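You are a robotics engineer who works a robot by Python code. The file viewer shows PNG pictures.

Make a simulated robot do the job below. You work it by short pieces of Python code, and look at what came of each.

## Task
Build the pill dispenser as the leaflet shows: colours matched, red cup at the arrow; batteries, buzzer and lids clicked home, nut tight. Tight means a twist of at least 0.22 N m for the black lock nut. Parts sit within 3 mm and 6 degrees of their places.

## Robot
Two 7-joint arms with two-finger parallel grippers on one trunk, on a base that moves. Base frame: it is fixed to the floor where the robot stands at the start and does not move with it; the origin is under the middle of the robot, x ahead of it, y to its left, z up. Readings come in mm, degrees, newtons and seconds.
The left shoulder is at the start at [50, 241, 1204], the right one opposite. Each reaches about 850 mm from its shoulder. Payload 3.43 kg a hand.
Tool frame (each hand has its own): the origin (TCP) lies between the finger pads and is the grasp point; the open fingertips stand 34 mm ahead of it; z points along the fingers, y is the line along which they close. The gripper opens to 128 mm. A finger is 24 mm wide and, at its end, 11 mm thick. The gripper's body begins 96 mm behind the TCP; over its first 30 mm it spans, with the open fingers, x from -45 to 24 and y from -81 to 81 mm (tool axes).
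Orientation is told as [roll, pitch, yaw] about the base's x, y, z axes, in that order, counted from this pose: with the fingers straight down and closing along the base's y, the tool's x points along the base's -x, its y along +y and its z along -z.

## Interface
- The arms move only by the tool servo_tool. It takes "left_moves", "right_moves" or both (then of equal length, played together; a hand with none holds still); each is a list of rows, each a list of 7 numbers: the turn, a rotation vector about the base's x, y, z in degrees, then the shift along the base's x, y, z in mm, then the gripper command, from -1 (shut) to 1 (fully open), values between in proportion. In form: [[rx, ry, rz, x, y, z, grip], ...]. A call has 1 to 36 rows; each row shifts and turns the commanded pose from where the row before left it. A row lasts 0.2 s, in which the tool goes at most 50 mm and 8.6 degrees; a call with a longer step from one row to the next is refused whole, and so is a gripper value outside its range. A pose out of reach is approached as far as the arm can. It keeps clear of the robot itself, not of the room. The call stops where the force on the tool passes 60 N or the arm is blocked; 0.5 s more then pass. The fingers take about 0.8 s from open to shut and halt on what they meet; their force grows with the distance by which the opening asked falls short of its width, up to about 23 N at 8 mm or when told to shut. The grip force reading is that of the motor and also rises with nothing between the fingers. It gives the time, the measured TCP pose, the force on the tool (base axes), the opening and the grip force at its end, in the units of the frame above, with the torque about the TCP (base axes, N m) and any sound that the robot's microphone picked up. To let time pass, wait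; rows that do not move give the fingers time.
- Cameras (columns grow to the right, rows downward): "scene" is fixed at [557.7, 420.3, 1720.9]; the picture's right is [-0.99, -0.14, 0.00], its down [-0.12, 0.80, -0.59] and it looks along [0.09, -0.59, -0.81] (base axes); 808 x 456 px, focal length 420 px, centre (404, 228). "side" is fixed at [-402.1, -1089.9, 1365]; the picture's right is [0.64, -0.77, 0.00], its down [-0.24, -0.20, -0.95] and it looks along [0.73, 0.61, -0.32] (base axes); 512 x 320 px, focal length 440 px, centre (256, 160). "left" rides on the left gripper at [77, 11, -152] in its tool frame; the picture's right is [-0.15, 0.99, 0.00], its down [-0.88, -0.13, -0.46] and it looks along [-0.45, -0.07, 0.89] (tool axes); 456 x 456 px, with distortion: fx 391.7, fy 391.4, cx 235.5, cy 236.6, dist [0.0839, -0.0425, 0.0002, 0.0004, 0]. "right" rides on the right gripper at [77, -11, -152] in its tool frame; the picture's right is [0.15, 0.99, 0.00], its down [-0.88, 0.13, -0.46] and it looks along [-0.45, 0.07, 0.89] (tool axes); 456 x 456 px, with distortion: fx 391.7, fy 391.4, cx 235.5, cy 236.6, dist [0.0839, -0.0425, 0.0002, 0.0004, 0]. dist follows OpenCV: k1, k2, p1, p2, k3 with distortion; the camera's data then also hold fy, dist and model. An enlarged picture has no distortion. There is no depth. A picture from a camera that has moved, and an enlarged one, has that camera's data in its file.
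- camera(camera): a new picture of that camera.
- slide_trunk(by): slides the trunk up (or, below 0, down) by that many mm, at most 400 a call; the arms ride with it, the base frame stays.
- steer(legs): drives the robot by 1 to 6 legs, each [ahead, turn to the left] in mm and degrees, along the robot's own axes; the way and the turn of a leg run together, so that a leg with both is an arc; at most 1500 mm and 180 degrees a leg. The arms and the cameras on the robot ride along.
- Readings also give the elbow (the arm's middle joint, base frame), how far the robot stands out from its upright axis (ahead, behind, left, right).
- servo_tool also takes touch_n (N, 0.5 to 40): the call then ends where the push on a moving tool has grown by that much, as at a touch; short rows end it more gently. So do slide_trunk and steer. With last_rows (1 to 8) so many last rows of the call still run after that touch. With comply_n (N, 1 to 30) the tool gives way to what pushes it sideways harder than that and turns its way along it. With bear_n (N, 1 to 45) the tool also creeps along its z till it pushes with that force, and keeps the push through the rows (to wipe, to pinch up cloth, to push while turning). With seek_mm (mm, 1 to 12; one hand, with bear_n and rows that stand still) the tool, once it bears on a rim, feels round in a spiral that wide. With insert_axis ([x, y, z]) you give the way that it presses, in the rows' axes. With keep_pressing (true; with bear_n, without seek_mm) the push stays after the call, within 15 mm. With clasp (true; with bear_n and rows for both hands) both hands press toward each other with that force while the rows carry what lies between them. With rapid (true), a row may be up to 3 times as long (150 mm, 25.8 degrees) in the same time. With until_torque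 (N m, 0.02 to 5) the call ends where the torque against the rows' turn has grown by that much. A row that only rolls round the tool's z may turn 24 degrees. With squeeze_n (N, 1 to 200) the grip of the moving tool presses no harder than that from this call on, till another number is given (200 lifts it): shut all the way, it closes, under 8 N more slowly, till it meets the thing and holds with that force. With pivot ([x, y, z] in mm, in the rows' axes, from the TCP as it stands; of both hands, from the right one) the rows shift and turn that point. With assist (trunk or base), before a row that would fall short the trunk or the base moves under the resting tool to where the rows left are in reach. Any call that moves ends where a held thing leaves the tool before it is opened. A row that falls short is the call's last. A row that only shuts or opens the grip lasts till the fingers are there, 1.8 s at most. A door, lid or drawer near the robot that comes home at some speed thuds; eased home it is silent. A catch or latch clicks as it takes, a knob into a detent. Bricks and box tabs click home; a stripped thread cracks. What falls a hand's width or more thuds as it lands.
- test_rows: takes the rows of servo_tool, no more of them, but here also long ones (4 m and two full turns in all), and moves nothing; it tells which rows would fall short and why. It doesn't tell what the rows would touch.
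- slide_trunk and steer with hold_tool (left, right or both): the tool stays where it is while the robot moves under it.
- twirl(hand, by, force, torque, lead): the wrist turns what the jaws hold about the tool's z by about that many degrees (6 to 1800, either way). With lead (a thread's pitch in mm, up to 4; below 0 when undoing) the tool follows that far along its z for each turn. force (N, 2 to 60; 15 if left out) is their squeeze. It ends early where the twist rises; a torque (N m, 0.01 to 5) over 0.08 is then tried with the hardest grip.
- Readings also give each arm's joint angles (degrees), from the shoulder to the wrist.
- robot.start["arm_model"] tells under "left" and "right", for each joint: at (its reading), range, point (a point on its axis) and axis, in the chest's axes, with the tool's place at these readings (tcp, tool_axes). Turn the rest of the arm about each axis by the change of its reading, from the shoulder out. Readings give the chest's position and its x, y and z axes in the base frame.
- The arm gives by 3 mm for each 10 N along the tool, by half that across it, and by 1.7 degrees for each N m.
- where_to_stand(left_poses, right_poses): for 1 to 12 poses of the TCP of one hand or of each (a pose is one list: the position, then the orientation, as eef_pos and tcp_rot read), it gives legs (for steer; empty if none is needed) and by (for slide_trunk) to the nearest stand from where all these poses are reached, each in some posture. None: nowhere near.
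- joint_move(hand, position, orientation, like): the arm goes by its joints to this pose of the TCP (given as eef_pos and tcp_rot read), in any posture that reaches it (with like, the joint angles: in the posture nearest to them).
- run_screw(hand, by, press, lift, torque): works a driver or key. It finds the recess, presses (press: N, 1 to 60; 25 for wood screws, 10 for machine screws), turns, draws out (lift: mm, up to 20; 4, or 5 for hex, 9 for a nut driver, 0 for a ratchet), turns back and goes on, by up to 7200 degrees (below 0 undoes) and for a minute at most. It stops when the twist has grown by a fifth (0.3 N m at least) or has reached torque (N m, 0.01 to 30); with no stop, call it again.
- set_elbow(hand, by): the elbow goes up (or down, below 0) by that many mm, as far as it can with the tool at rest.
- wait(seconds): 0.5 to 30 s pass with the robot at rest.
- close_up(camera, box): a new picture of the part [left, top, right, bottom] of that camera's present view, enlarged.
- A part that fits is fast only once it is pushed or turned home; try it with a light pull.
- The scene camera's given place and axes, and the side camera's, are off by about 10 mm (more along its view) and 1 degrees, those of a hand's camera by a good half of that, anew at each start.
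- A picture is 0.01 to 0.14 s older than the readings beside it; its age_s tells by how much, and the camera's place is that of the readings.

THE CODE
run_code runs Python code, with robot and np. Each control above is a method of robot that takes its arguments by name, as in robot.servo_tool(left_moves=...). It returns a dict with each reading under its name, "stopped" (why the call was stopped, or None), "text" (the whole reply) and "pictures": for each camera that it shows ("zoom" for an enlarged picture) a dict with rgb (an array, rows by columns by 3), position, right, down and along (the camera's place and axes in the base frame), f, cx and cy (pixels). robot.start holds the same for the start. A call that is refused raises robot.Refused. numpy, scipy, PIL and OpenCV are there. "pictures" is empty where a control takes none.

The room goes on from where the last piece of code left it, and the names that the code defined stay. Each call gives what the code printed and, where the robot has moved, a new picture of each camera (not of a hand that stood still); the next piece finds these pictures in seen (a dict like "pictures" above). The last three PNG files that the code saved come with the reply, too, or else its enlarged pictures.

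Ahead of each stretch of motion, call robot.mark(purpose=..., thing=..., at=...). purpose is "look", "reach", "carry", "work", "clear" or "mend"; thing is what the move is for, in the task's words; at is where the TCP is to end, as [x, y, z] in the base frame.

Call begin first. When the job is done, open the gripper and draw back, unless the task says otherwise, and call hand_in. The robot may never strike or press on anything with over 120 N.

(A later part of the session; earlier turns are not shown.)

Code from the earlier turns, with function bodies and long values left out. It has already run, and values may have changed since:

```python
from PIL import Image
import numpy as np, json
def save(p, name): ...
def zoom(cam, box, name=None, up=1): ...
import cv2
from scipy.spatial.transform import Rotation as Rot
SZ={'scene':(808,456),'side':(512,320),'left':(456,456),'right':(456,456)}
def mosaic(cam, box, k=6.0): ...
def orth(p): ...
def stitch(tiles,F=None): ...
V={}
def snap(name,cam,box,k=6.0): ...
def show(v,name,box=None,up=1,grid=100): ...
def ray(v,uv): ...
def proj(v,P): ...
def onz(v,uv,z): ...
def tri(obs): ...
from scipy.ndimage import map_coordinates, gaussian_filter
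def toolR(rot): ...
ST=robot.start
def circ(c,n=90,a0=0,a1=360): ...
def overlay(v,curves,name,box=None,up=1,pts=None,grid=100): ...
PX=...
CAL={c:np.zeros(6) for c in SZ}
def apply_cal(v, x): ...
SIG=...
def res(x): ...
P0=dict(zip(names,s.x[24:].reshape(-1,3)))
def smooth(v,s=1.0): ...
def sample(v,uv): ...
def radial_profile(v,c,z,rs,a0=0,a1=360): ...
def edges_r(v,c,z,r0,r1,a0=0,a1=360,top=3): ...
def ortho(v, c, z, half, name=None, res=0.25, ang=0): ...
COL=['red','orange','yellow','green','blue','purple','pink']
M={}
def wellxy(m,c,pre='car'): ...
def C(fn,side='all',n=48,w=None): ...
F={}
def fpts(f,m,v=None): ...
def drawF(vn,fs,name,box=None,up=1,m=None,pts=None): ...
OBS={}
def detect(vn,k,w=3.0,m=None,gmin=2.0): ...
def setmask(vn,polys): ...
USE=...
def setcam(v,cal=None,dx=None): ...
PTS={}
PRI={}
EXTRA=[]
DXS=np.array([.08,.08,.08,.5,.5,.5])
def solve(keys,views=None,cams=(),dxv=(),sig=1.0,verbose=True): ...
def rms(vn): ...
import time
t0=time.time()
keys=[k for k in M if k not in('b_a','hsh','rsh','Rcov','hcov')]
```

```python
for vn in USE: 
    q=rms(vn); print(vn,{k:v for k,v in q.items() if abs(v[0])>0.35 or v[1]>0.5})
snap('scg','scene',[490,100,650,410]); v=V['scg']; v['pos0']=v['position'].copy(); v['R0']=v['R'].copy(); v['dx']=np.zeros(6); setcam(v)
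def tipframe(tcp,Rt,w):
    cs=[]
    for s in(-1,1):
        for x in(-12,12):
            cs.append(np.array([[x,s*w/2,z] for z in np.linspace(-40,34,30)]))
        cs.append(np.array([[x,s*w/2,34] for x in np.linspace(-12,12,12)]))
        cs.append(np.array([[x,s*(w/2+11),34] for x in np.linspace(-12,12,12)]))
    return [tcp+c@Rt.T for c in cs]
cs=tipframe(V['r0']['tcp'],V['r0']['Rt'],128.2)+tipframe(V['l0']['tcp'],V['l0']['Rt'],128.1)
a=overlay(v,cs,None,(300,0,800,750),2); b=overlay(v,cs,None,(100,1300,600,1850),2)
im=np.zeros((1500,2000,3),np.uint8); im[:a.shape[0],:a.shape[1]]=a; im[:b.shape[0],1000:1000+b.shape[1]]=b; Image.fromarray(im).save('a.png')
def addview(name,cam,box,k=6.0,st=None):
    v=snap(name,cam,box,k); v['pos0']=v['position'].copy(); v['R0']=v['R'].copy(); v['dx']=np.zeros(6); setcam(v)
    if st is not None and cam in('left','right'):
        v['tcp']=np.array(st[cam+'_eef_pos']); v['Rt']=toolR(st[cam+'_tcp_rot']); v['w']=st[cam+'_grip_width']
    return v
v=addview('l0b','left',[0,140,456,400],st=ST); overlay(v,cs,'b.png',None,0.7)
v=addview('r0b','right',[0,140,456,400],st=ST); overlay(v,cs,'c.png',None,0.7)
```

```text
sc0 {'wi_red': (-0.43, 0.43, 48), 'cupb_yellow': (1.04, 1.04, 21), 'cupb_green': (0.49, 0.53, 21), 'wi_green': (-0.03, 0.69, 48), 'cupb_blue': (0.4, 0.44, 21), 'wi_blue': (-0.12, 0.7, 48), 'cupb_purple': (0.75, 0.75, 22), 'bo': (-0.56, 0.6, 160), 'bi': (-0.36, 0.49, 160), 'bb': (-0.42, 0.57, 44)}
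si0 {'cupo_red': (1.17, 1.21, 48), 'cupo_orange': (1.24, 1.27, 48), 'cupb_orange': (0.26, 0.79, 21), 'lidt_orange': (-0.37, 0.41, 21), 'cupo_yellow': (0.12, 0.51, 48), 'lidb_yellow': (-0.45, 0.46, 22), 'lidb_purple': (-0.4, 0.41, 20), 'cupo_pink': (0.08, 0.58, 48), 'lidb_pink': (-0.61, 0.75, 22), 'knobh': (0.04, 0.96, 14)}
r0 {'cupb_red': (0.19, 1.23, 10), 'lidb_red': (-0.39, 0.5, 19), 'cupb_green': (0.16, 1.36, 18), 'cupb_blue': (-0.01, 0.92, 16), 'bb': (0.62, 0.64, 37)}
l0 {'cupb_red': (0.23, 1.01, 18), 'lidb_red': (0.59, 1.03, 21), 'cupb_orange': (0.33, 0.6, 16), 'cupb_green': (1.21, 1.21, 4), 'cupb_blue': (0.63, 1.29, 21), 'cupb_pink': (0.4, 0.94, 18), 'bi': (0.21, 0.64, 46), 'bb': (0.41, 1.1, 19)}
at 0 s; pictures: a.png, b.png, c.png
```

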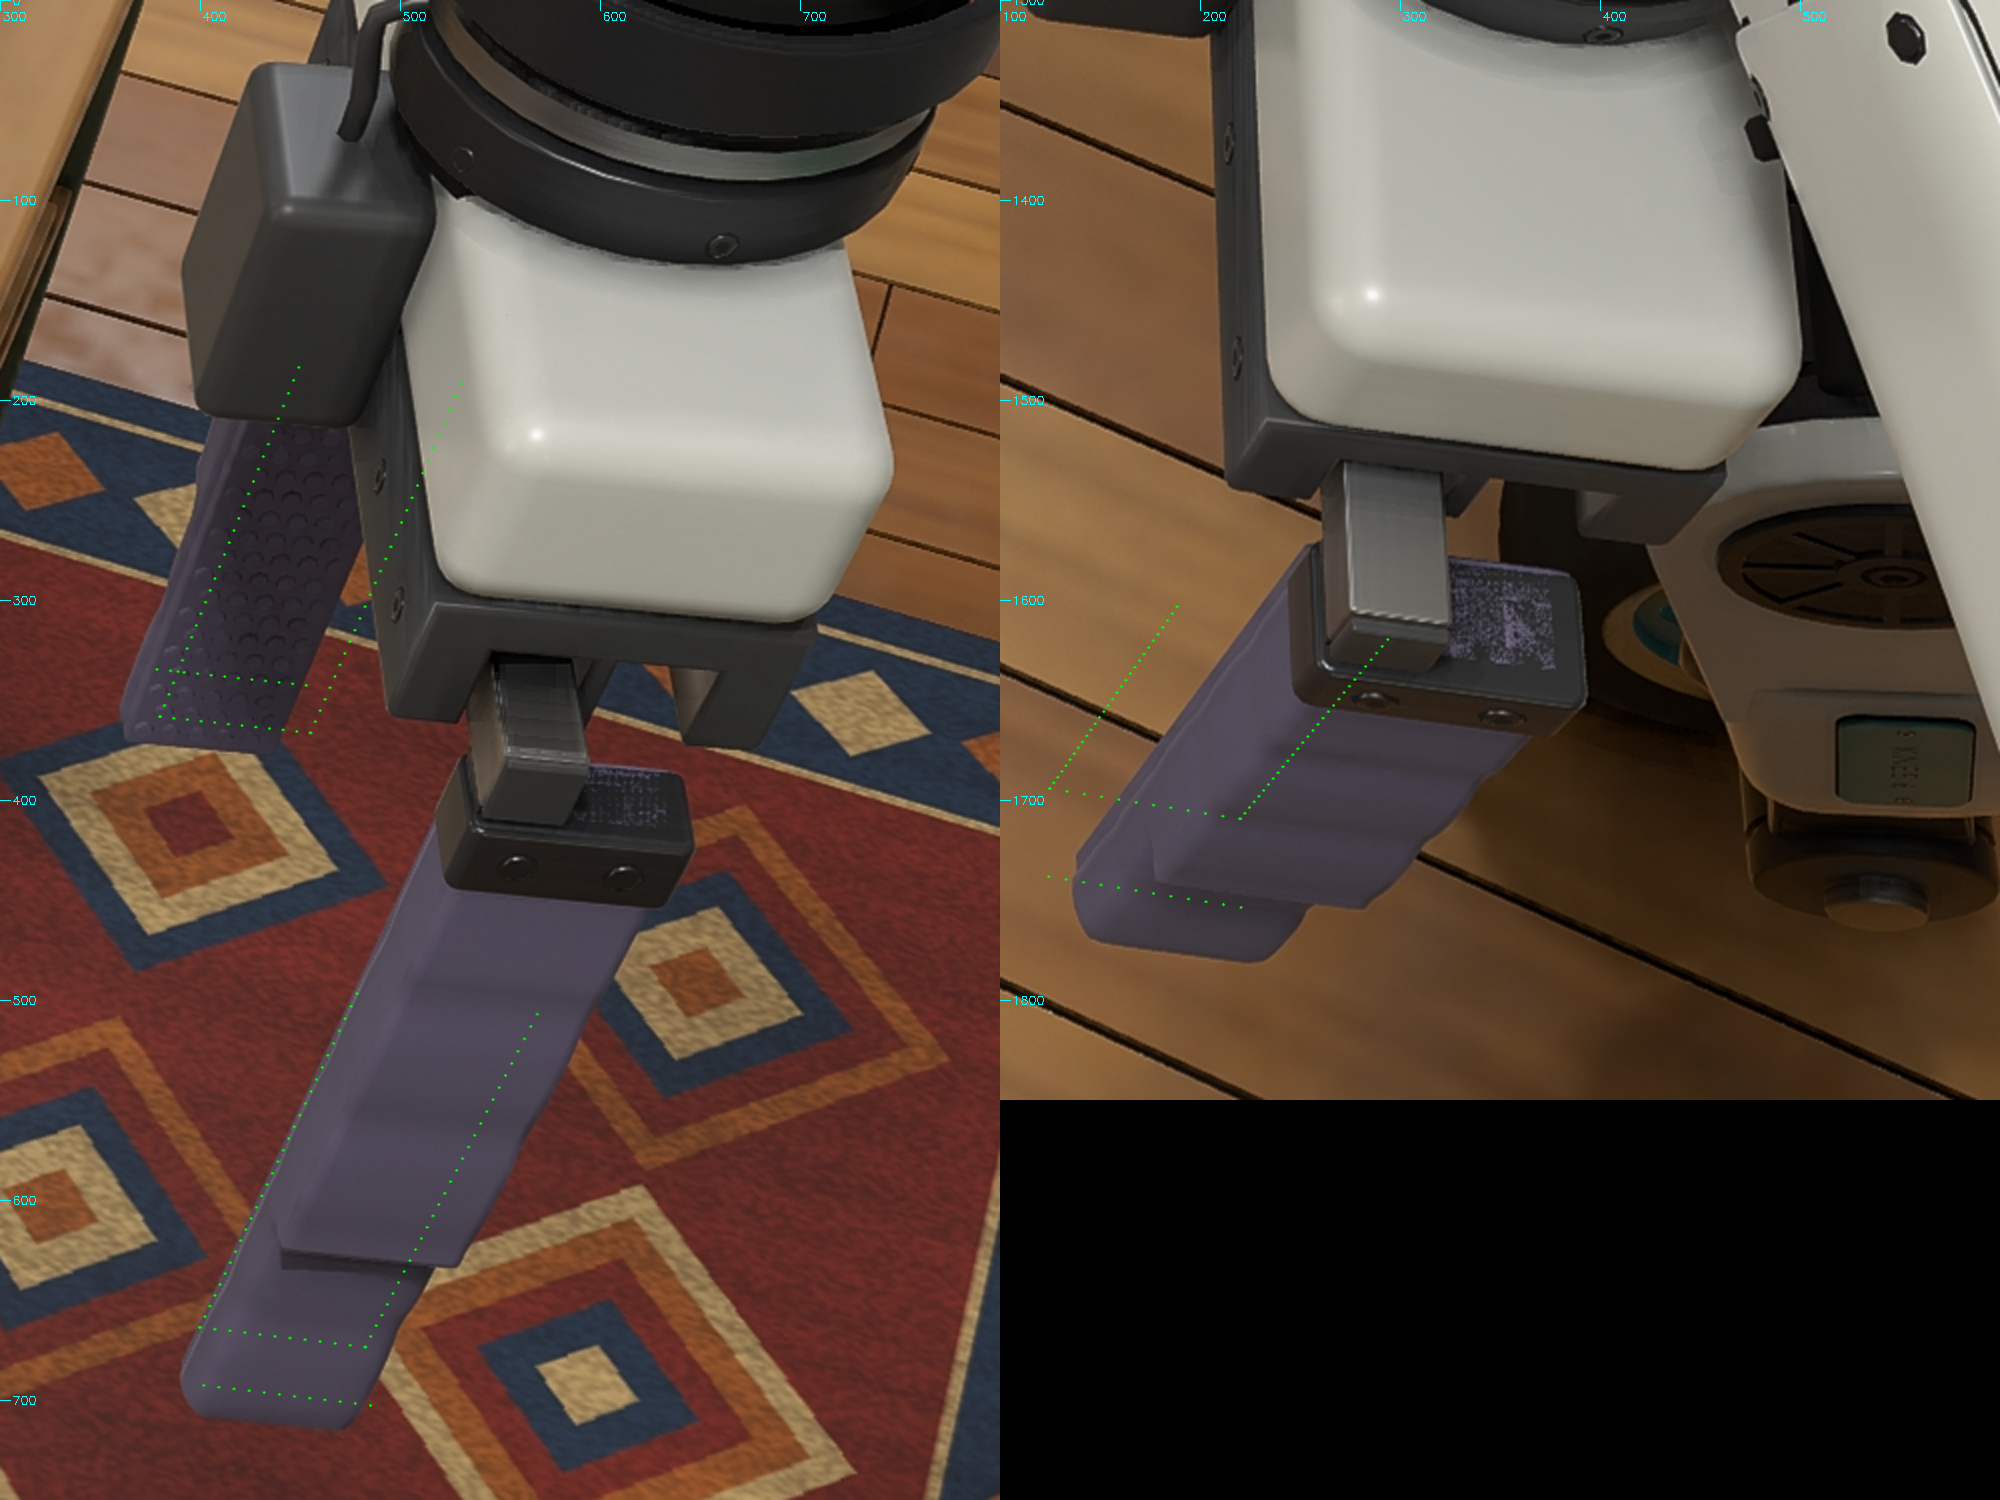

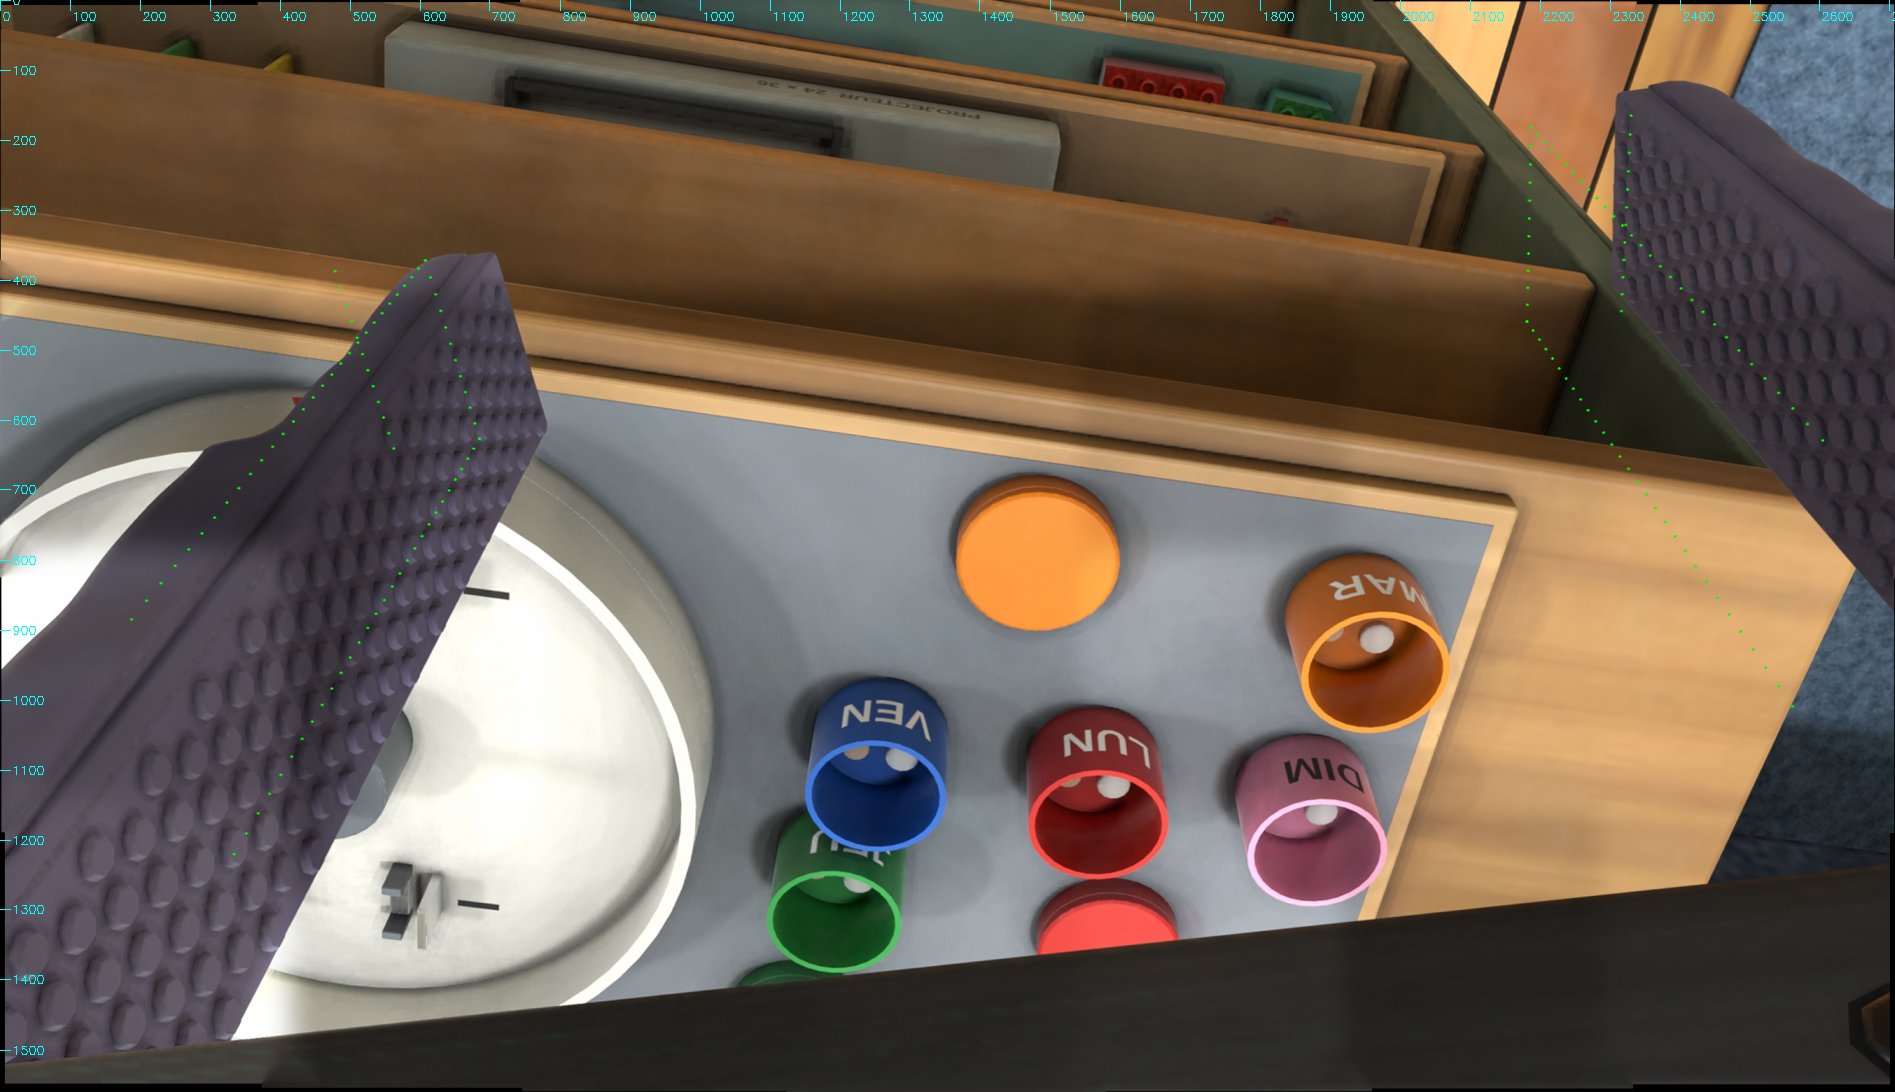

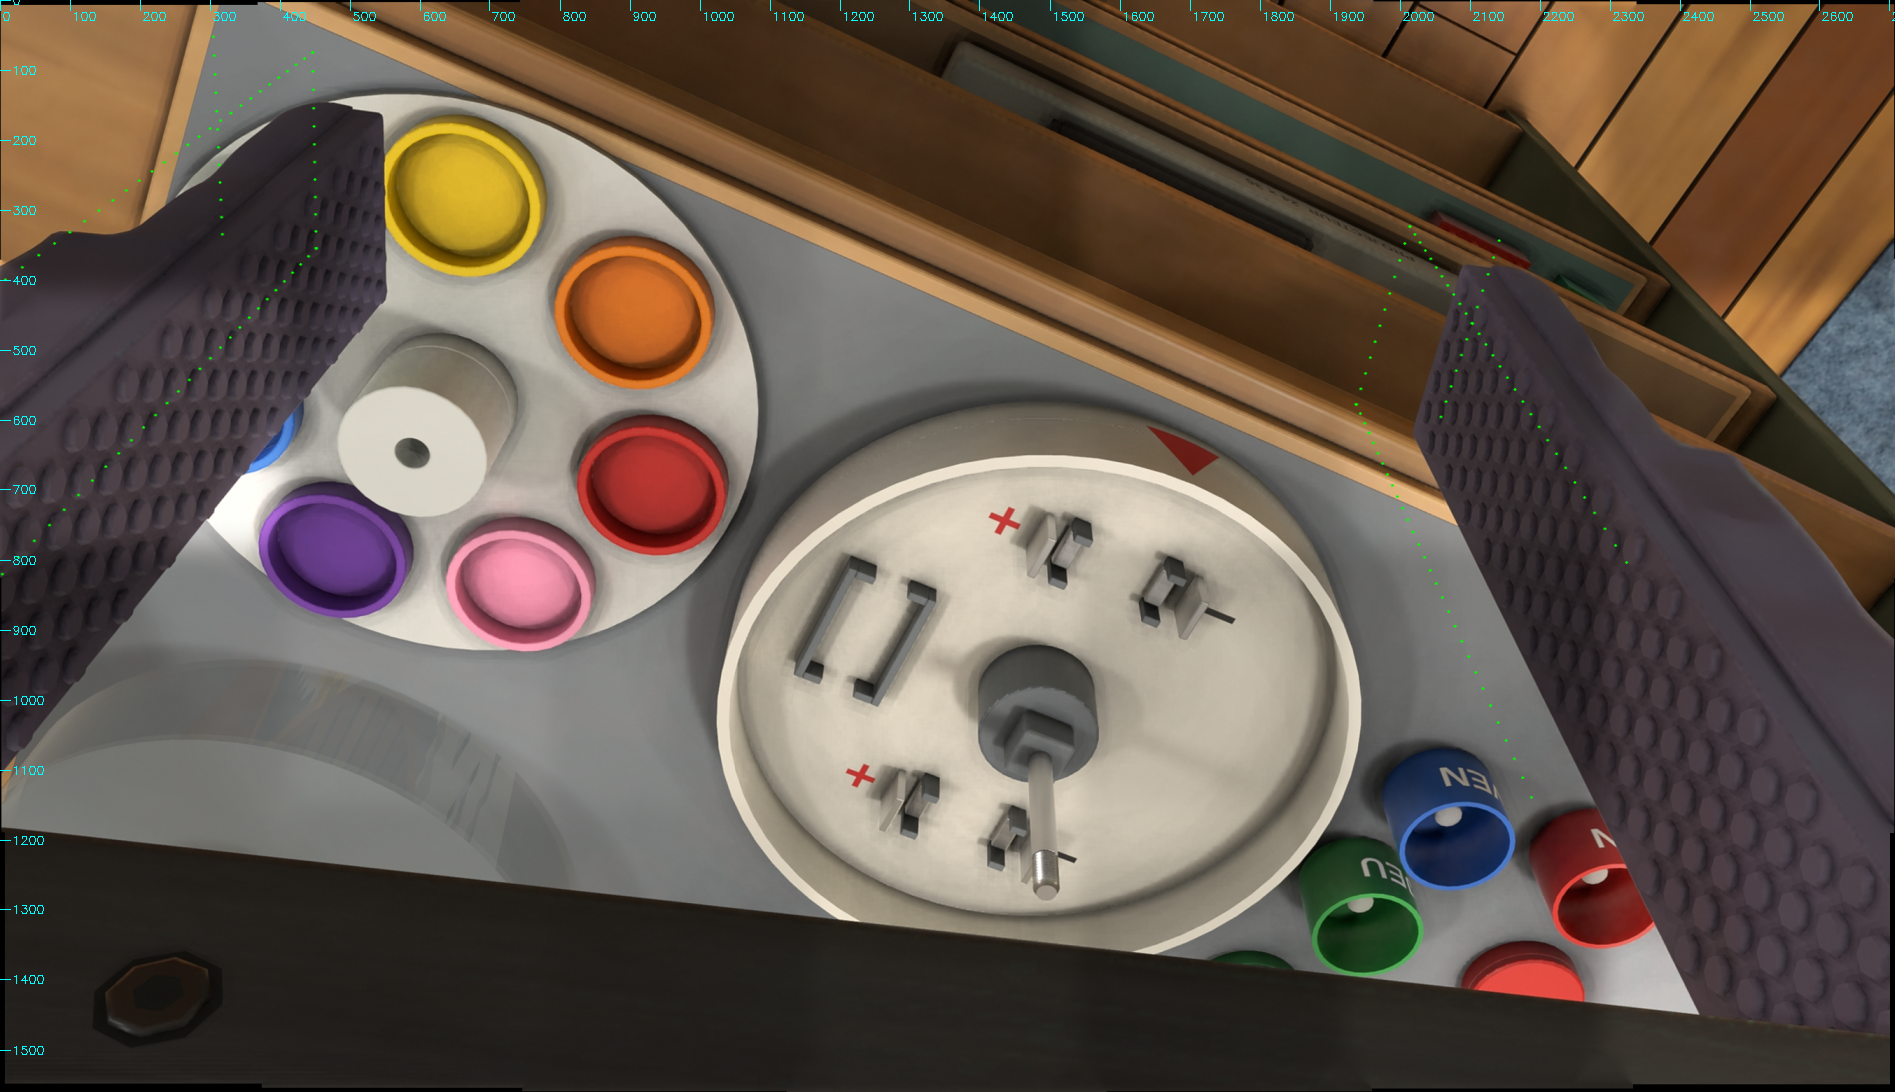

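```python
def crop(v,c,h=40,up=6,gain=1.0,curves=(),grid=20):
    vv=dict(v); 
    if gain!=1: vv['rgb']=np.clip(255*(v['rgb']/255.)**(1/gain),0,255).astype(np.uint8)
    hx,hy=(h,h) if np.isscalar(h) else h
    im=overlay(vv,curves,None,(c[0]-hx,c[1]-hy,c[0]+hx,c[1]+hy),up,grid=grid)
    o=np.zeros((int(2*hy*up),int(2*hx*up),3),np.uint8); o[:im.shape[0],:im.shape[1]]=im[:o.shape[0],:o.shape[1]]; return o
def sheet(ims,nc,name):
    h=max(i.shape[0] for i in ims); w=max(i.shape[1] for i in ims); nr=-(-len(ims)//nc)
    o=np.zeros((nr*(h+4),nc*(w+4),3),np.uint8)
    for k,i in enumerate(ims): o[(k//nc)*(h+4):][:i.shape[0],(k%nc)*(w+4):][:,:i.shape[1]]=i
    Image.fromarray(o).save(name)
sheet([crop(V['l0b'],c,40,5,1.5) for c in[(700,380),(780,620),(2320,140),(2320,420)]]+[crop(V['r0b'],c,40,5,1.5) for c in[(540,180),(540,420),(2100,380),(2020,620)]],4,'a.png')
sheet([crop(V['scg'],c,80,4,1.5) for c in[(400,340),(440,680),(200,1740)]],3,'b.png')
```

```text
at 0 s; pictures: a.png, b.png
```

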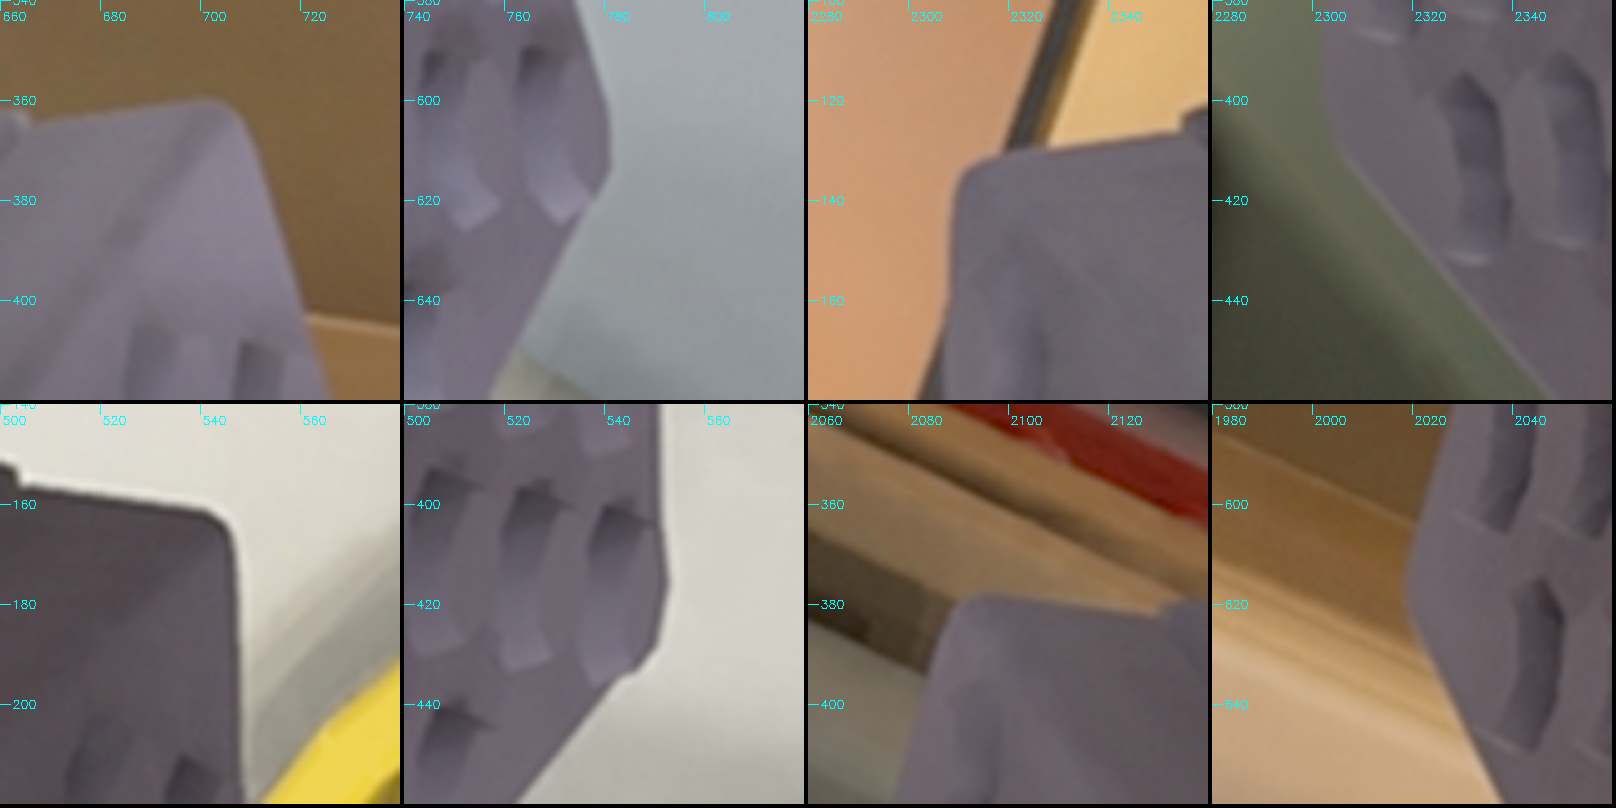

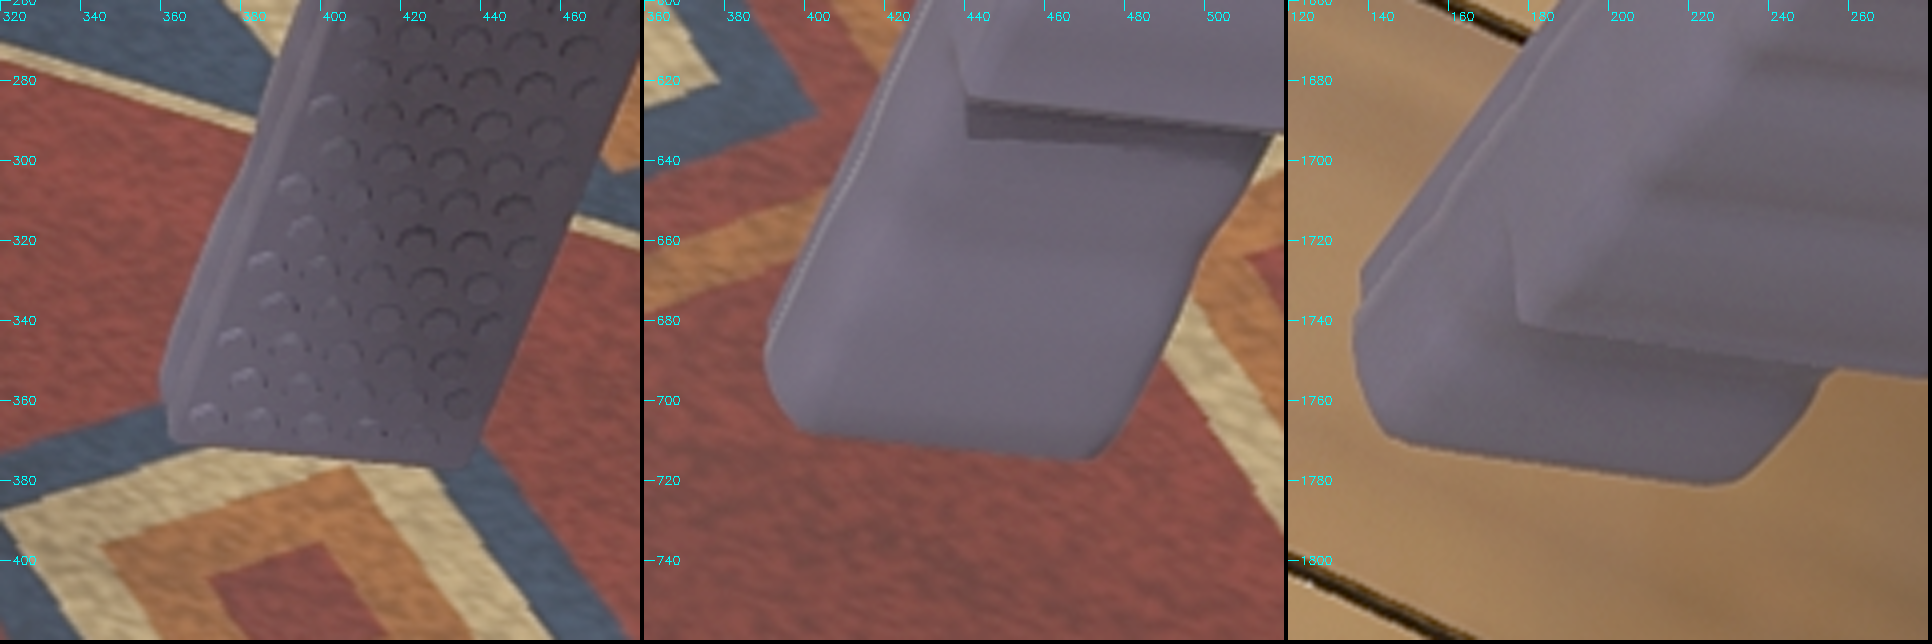

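```python
def mountR(h):
    s=1 if h=='left' else -1
    v=V['l0' if h=='left' else 'r0']; return v['R0']@v['Rt']
print(mountR('left').round(4).tolist(),mountR('right').round(4).tolist())
Rl=(mountR('left')+np.diag([-1,1,1])@mountR('right')@np.diag([1,-1,1]))/2
u,s_,vt=np.linalg.svd(Rl); Rl=u@vt
MR={'left':Rl,'right':np.diag([-1,1,1])@Rl@np.diag([1,-1,1])}; MP={'left':np.array([77.3,10.8,-151.6]),'right':np.array([77.3,-10.8,-151.6])}
def toolof(v,given=False):
    # tool pose that goes with a hand view (view noise dx included, mount error not)
    dx=np.zeros(6) if given else v['dx']
    R=Rot.from_rotvec(dx[:3],degrees=True).as_matrix()@v['R0']; p=v['pos0']+v['R0'].T@dx[3:]
    Rt=R.T@MR[v['cam']]; return p-Rt@MP[v['cam']],Rt
def tp(vn,q):
    p,Rt=toolof(V[vn]); return p+np.asarray(q,float)@Rt.T
M.update(fw=11.3,fy=0.3,fz=34.,fwo=11.,fyo=9.,fzo=33.); PRI.update(fw=(11.5,0.7),fy=(0.3,0.5),fz=(34,0.4),fwo=(11,1),fyo=(9.5,1.5),fzo=(33,1.5))
def addtips(vn,uvs,s=2.0):
    for (sy,sx),uv in zip([(-1,1),(-1,-1),(1,1),(1,-1)],uvs):
        if uv is not None: PTS[(vn,'tip%d%d'%(sy,sx))]=(lambda m,sy=sy,sx=sx,vn=vn:tp(vn,[sx*m['fw'],sy*(V[vn]['w']/2+m['fy']),m['fz']]),np.array(uv,float),s)
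addtips('l0b',[(706,358),(783,613),(2310,132),(2302,408)]); addtips('r0b',[(546,161),(553,424),(2091,377),(2017,619)])
for k,vn,q,uv in [('a','r0',lambda m:[-m['fw'],-64.1-m['fy'],m['fz']],(361,370.5)),('b','r0',lambda m:[m['fw'],-64.1-m['fy'],m['fz']],(436,377.5)),
   ('c','r0',lambda m:[-m['fwo'],64.1+m['fyo'],m['fzo']],(396,708)),('d','r0',lambda m:[m['fwo'],64.1+m['fyo'],m['fzo']],(474,715.5)),
   ('e','l0',lambda m:[-m['fwo'],64.05+m['fyo'],m['fzo']],(143,1770)),('f','l0',lambda m:[m['fwo'],64.05+m['fyo'],m['fzo']],(232,1783))]:
    PTS[('scg',k)]=(lambda m,vn=vn,q=q:tp(vn,q(m)),np.array(uv),1.5)
PTS[('sc0','cov')]=(lambda m:[m['cov_x'],m['cov_y'],m['zm']+m['hk']],np.array([1042.,207]),1.); PTS[('si0','cov')]=(lambda m:[m['cov_x'],m['cov_y'],m['zm']+m['hk']],np.array([979.3,221]),1.)
for vn,uv in (('sc0',(1284,672)),('si0',(462,102.5)),('r0',(1495,1395))): PTS[(vn,'shaft')]=(lambda m:[m['b_x'],m['b_y'],m['zm']+m['hsh']],np.array(uv,float),1.)
M.update(hk=58.,cov_x=757,cov_y=-314)
for q in list(OBS):
    if q[1] in('knob','knobh'): del OBS[q]
keys=[k for k in M if k not in('b_a','rsh','Rcov','hcov')]
sd=solve(keys,cams=list(SZ),dxv=['l0','r0'])
for w in (2.5,):
    for vn in USE:
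        for k in USE[vn]: detect(vn,k,w)
    sd=solve(keys,cams=list(SZ),dxv=['l0','r0'])
print({k:(round(float(M[k]),2),round(float(sd.get(k,0)),2)) for k in M}); print(CAL,V['l0']['dx'],V['r0']['dx'])
for q,(fn,uv,s) in PTS.items(): print(q,proj(V[q[0]],fn(M))-uv)
```

```text
[[-0.1438, 0.9896, 0.0015], [-0.8815, -0.1274, -0.4547], [-0.4498, -0.0667, 0.8906]] [[0.1444, 0.9895, -0.0018], [-0.881, 0.1277, -0.4556], [-0.4506, 0.0674, 0.8902]]
cost 243.1 n 6053 it 7
cost 237.1 n 6180 it 4
{'cup_red_x': (659.0, 0.84), 'cup_red_y': (145.18, 0.65), 'lid_red_x': (728.66, 1.0), 'lid_red_y': (141.76, 0.68), 'cup_orange_x': (616.6, 0.77), 'cup_orange_y': (225.41, 0.75), 'lid_orange_x': (581.46, 0.69), 'lid_orange_y': (138.44, 0.6), 'cup_yellow_x': (921.25, 1.45), 'cup_yellow_y': (-42.88, 0.77), 'lid_yellow_x': (870.59, 1.32), 'lid_yellow_y': (29.11, 0.71), 'cup_green_x': (685.05, 0.88), 'cup_green_y': (63.51, 0.59), 'cup_blue_x': (640.05, 0.79), 'cup_blue_y': (83.96, 0.57), 'lid_blue_x': (843.53, 1.26), 'lid_blue_y': (104.95, 0.73), 'cup_purple_x': (857.49, 1.3), 'cup_purple_y': (-202.24, 0.9), 'lid_purple_x': (933.4, 1.48), 'lid_purple_y': (17.88, 0.77), 'cup_pink_x': (677.97, 0.89), 'cup_pink_y': (206.42, 0.75), 'lid_pink_x': (949.53, 1.53), 'lid_pink_y': (81.52, 0.8), 'lid_green_x': (749.43, 1.04), 'lid_green_y': (36.83, 0.62), 'zm': (857.24, 0.98), 'hcup': (29.78, 0.11), 'rco': (19.98, 0.05), 'rci': (18.12, 0.05), 'hlid': (10.09, 0.15), 'rl': (22.38, 0.07), 'car_x': (528.06, 0.65), 'car_y': (-271.06, 0.82), 'car_a': (72.77, 0.07), 'Rw': (70.12, 0.17), 'rwo': (23.73, 0.06), 'rwi': (20.76, 0.06), 'hw': (12.65, 0.19), 'hhub': (41.66, 0.23), 'rhub': (21.98, 0.09), 'rhole': (5.11, 0.06), 'Rcar': (98.14, 0.25), 'hpl': (3.63, 0.23), 'b_x': (609.42, 0.73), 'b_y': (-68.97, 0.55), 'b_a':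 (-17.2, 0.0), 'Rbo': (106.12, 0.26), 'Rbi': (102.07, 0.25), 'hb': (35.77, 0.17), 'hf': (11.71, 0.19), 'rbh': (19.82, 0.09), 'hbh': (35.65, 0.23), 'hsh': (107.8, 0.39), 'rsh': (3.0, 0.0), 'cov_x': (749.57, 1.08), 'cov_y': (-328.63, 1.04), 'hk': (58.2, 0.29), 'rk': (19.03, 0.26), 'rkh': (4.64, 0.14), 'Rcov': (106.0, 0.0), 'hcov': (44.0, 0.0), 'nut_x': (795.23, 1.14), 'nut_y': (-17.38, 0.67), 'hn': (12.68, 0.24), 'rnh': (4.2, 0.12), 'fw': (11.79, 0.07), 'fy': (0.51, 0.21), 'fz': (34.0, 0.39), 'fwo': (11.06, 0.19), 'fyo': (10.8, 0.54), 'fzo': (32.99, 0.86)}
{'scene': array([  0.4 ,   0.08,  -0.38,  -0.53,  -6.85, -11.28]), 'side': array([ 0.36,  0.11,  0.31,  5.2 , -6.81, -8.96]), 'left': array([ 0.05,  0.52, -0.04, -6.38,  1.14,  6.23]), 'right': array([-0.1 ,  0.1 ,  0.12,  6.46,  0.78, -0.74])} [ 0.01 -0.04  0.15  0.24  0.13 -0.98] [-0.01  0.02  0.01 -0.04 -0.03  1.05]
('l0b', 'tip-11') [ 0.34 -0.38]
('l0b', 'tip-1-1') [-0.29 -3.64]
('l0b', 'tip11') [-0.95  1.18]
('l0b', 'tip1-1') [0.05 1.84]
('r0b', 'tip-11') [ 0.61 -0.28]
('r0b', 'tip-1-1') [-1.91  1.54]
('r0b', 'tip11') [ 0.24 -0.83]
('r0b', 'tip1-1') [1.07 0.61]
('scg', 'a') [1.83 0.67]
('scg', 'b') [0.87 0.79]
('scg', 'c') [ 0.23 -0.89]
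('scg', 'd') [-0.53 -0.12]
('scg', 'e') [-1.08  0.43]
('scg', 'f') [-0.46 -0.04]
('sc0', 'cov') [-0.    0.19]
('si0', 'cov') [-0.09  0.32]
('sc0', 'shaft') [-0.16  1.38]
('si0', 'shaft') [ 0.12 -0.41]
('r0', 'shaft') [0.38 0.37]
at 0 s; pictures: none, as the robot has not moved
```

```python
def Bp(m,u,w,h):
    a=np.radians(m['b_a']); return np.array([m['b_x']+u*np.cos(a)-w*np.sin(a),m['b_y']+u*np.sin(a)+w*np.cos(a),m['zm']+h])
def toB(P,m=None):
    m=m or M; a=np.radians(m['b_a']); d=np.asarray(P)-[m['b_x'],m['b_y'],m['zm']]
    return np.array([d[0]*np.cos(a)+d[1]*np.sin(a),-d[0]*np.sin(a)+d[1]*np.cos(a),d[2]])
zf=M['zm']+M['hf']
for n in('p1','p2','m1','m2'):
    P,e=tri(PX[n]); print(n,toB(P),e)
show(V['sc0'],'a.png',(1060,600,1500,980),3.6,20)
show(V['sc0'],'b.png',(650,490,1030,930),3,20)
show(V['si0'],'c.png',(320,140,820,300),3.8,20)
```

```text
p1 [-56.9  -40.6   12.77] [0.7, 0.7]
p2 [ 59.07 -40.47  12.73] [0.4, 0.4]
m1 [-54.94  46.27  11.84] [0.7, 0.4, 0.3]
m2 [60.8  46.13 12.48] [0.7, 0.8, 0.1]
at 0 s; pictures: a.png, b.png, c.png
```

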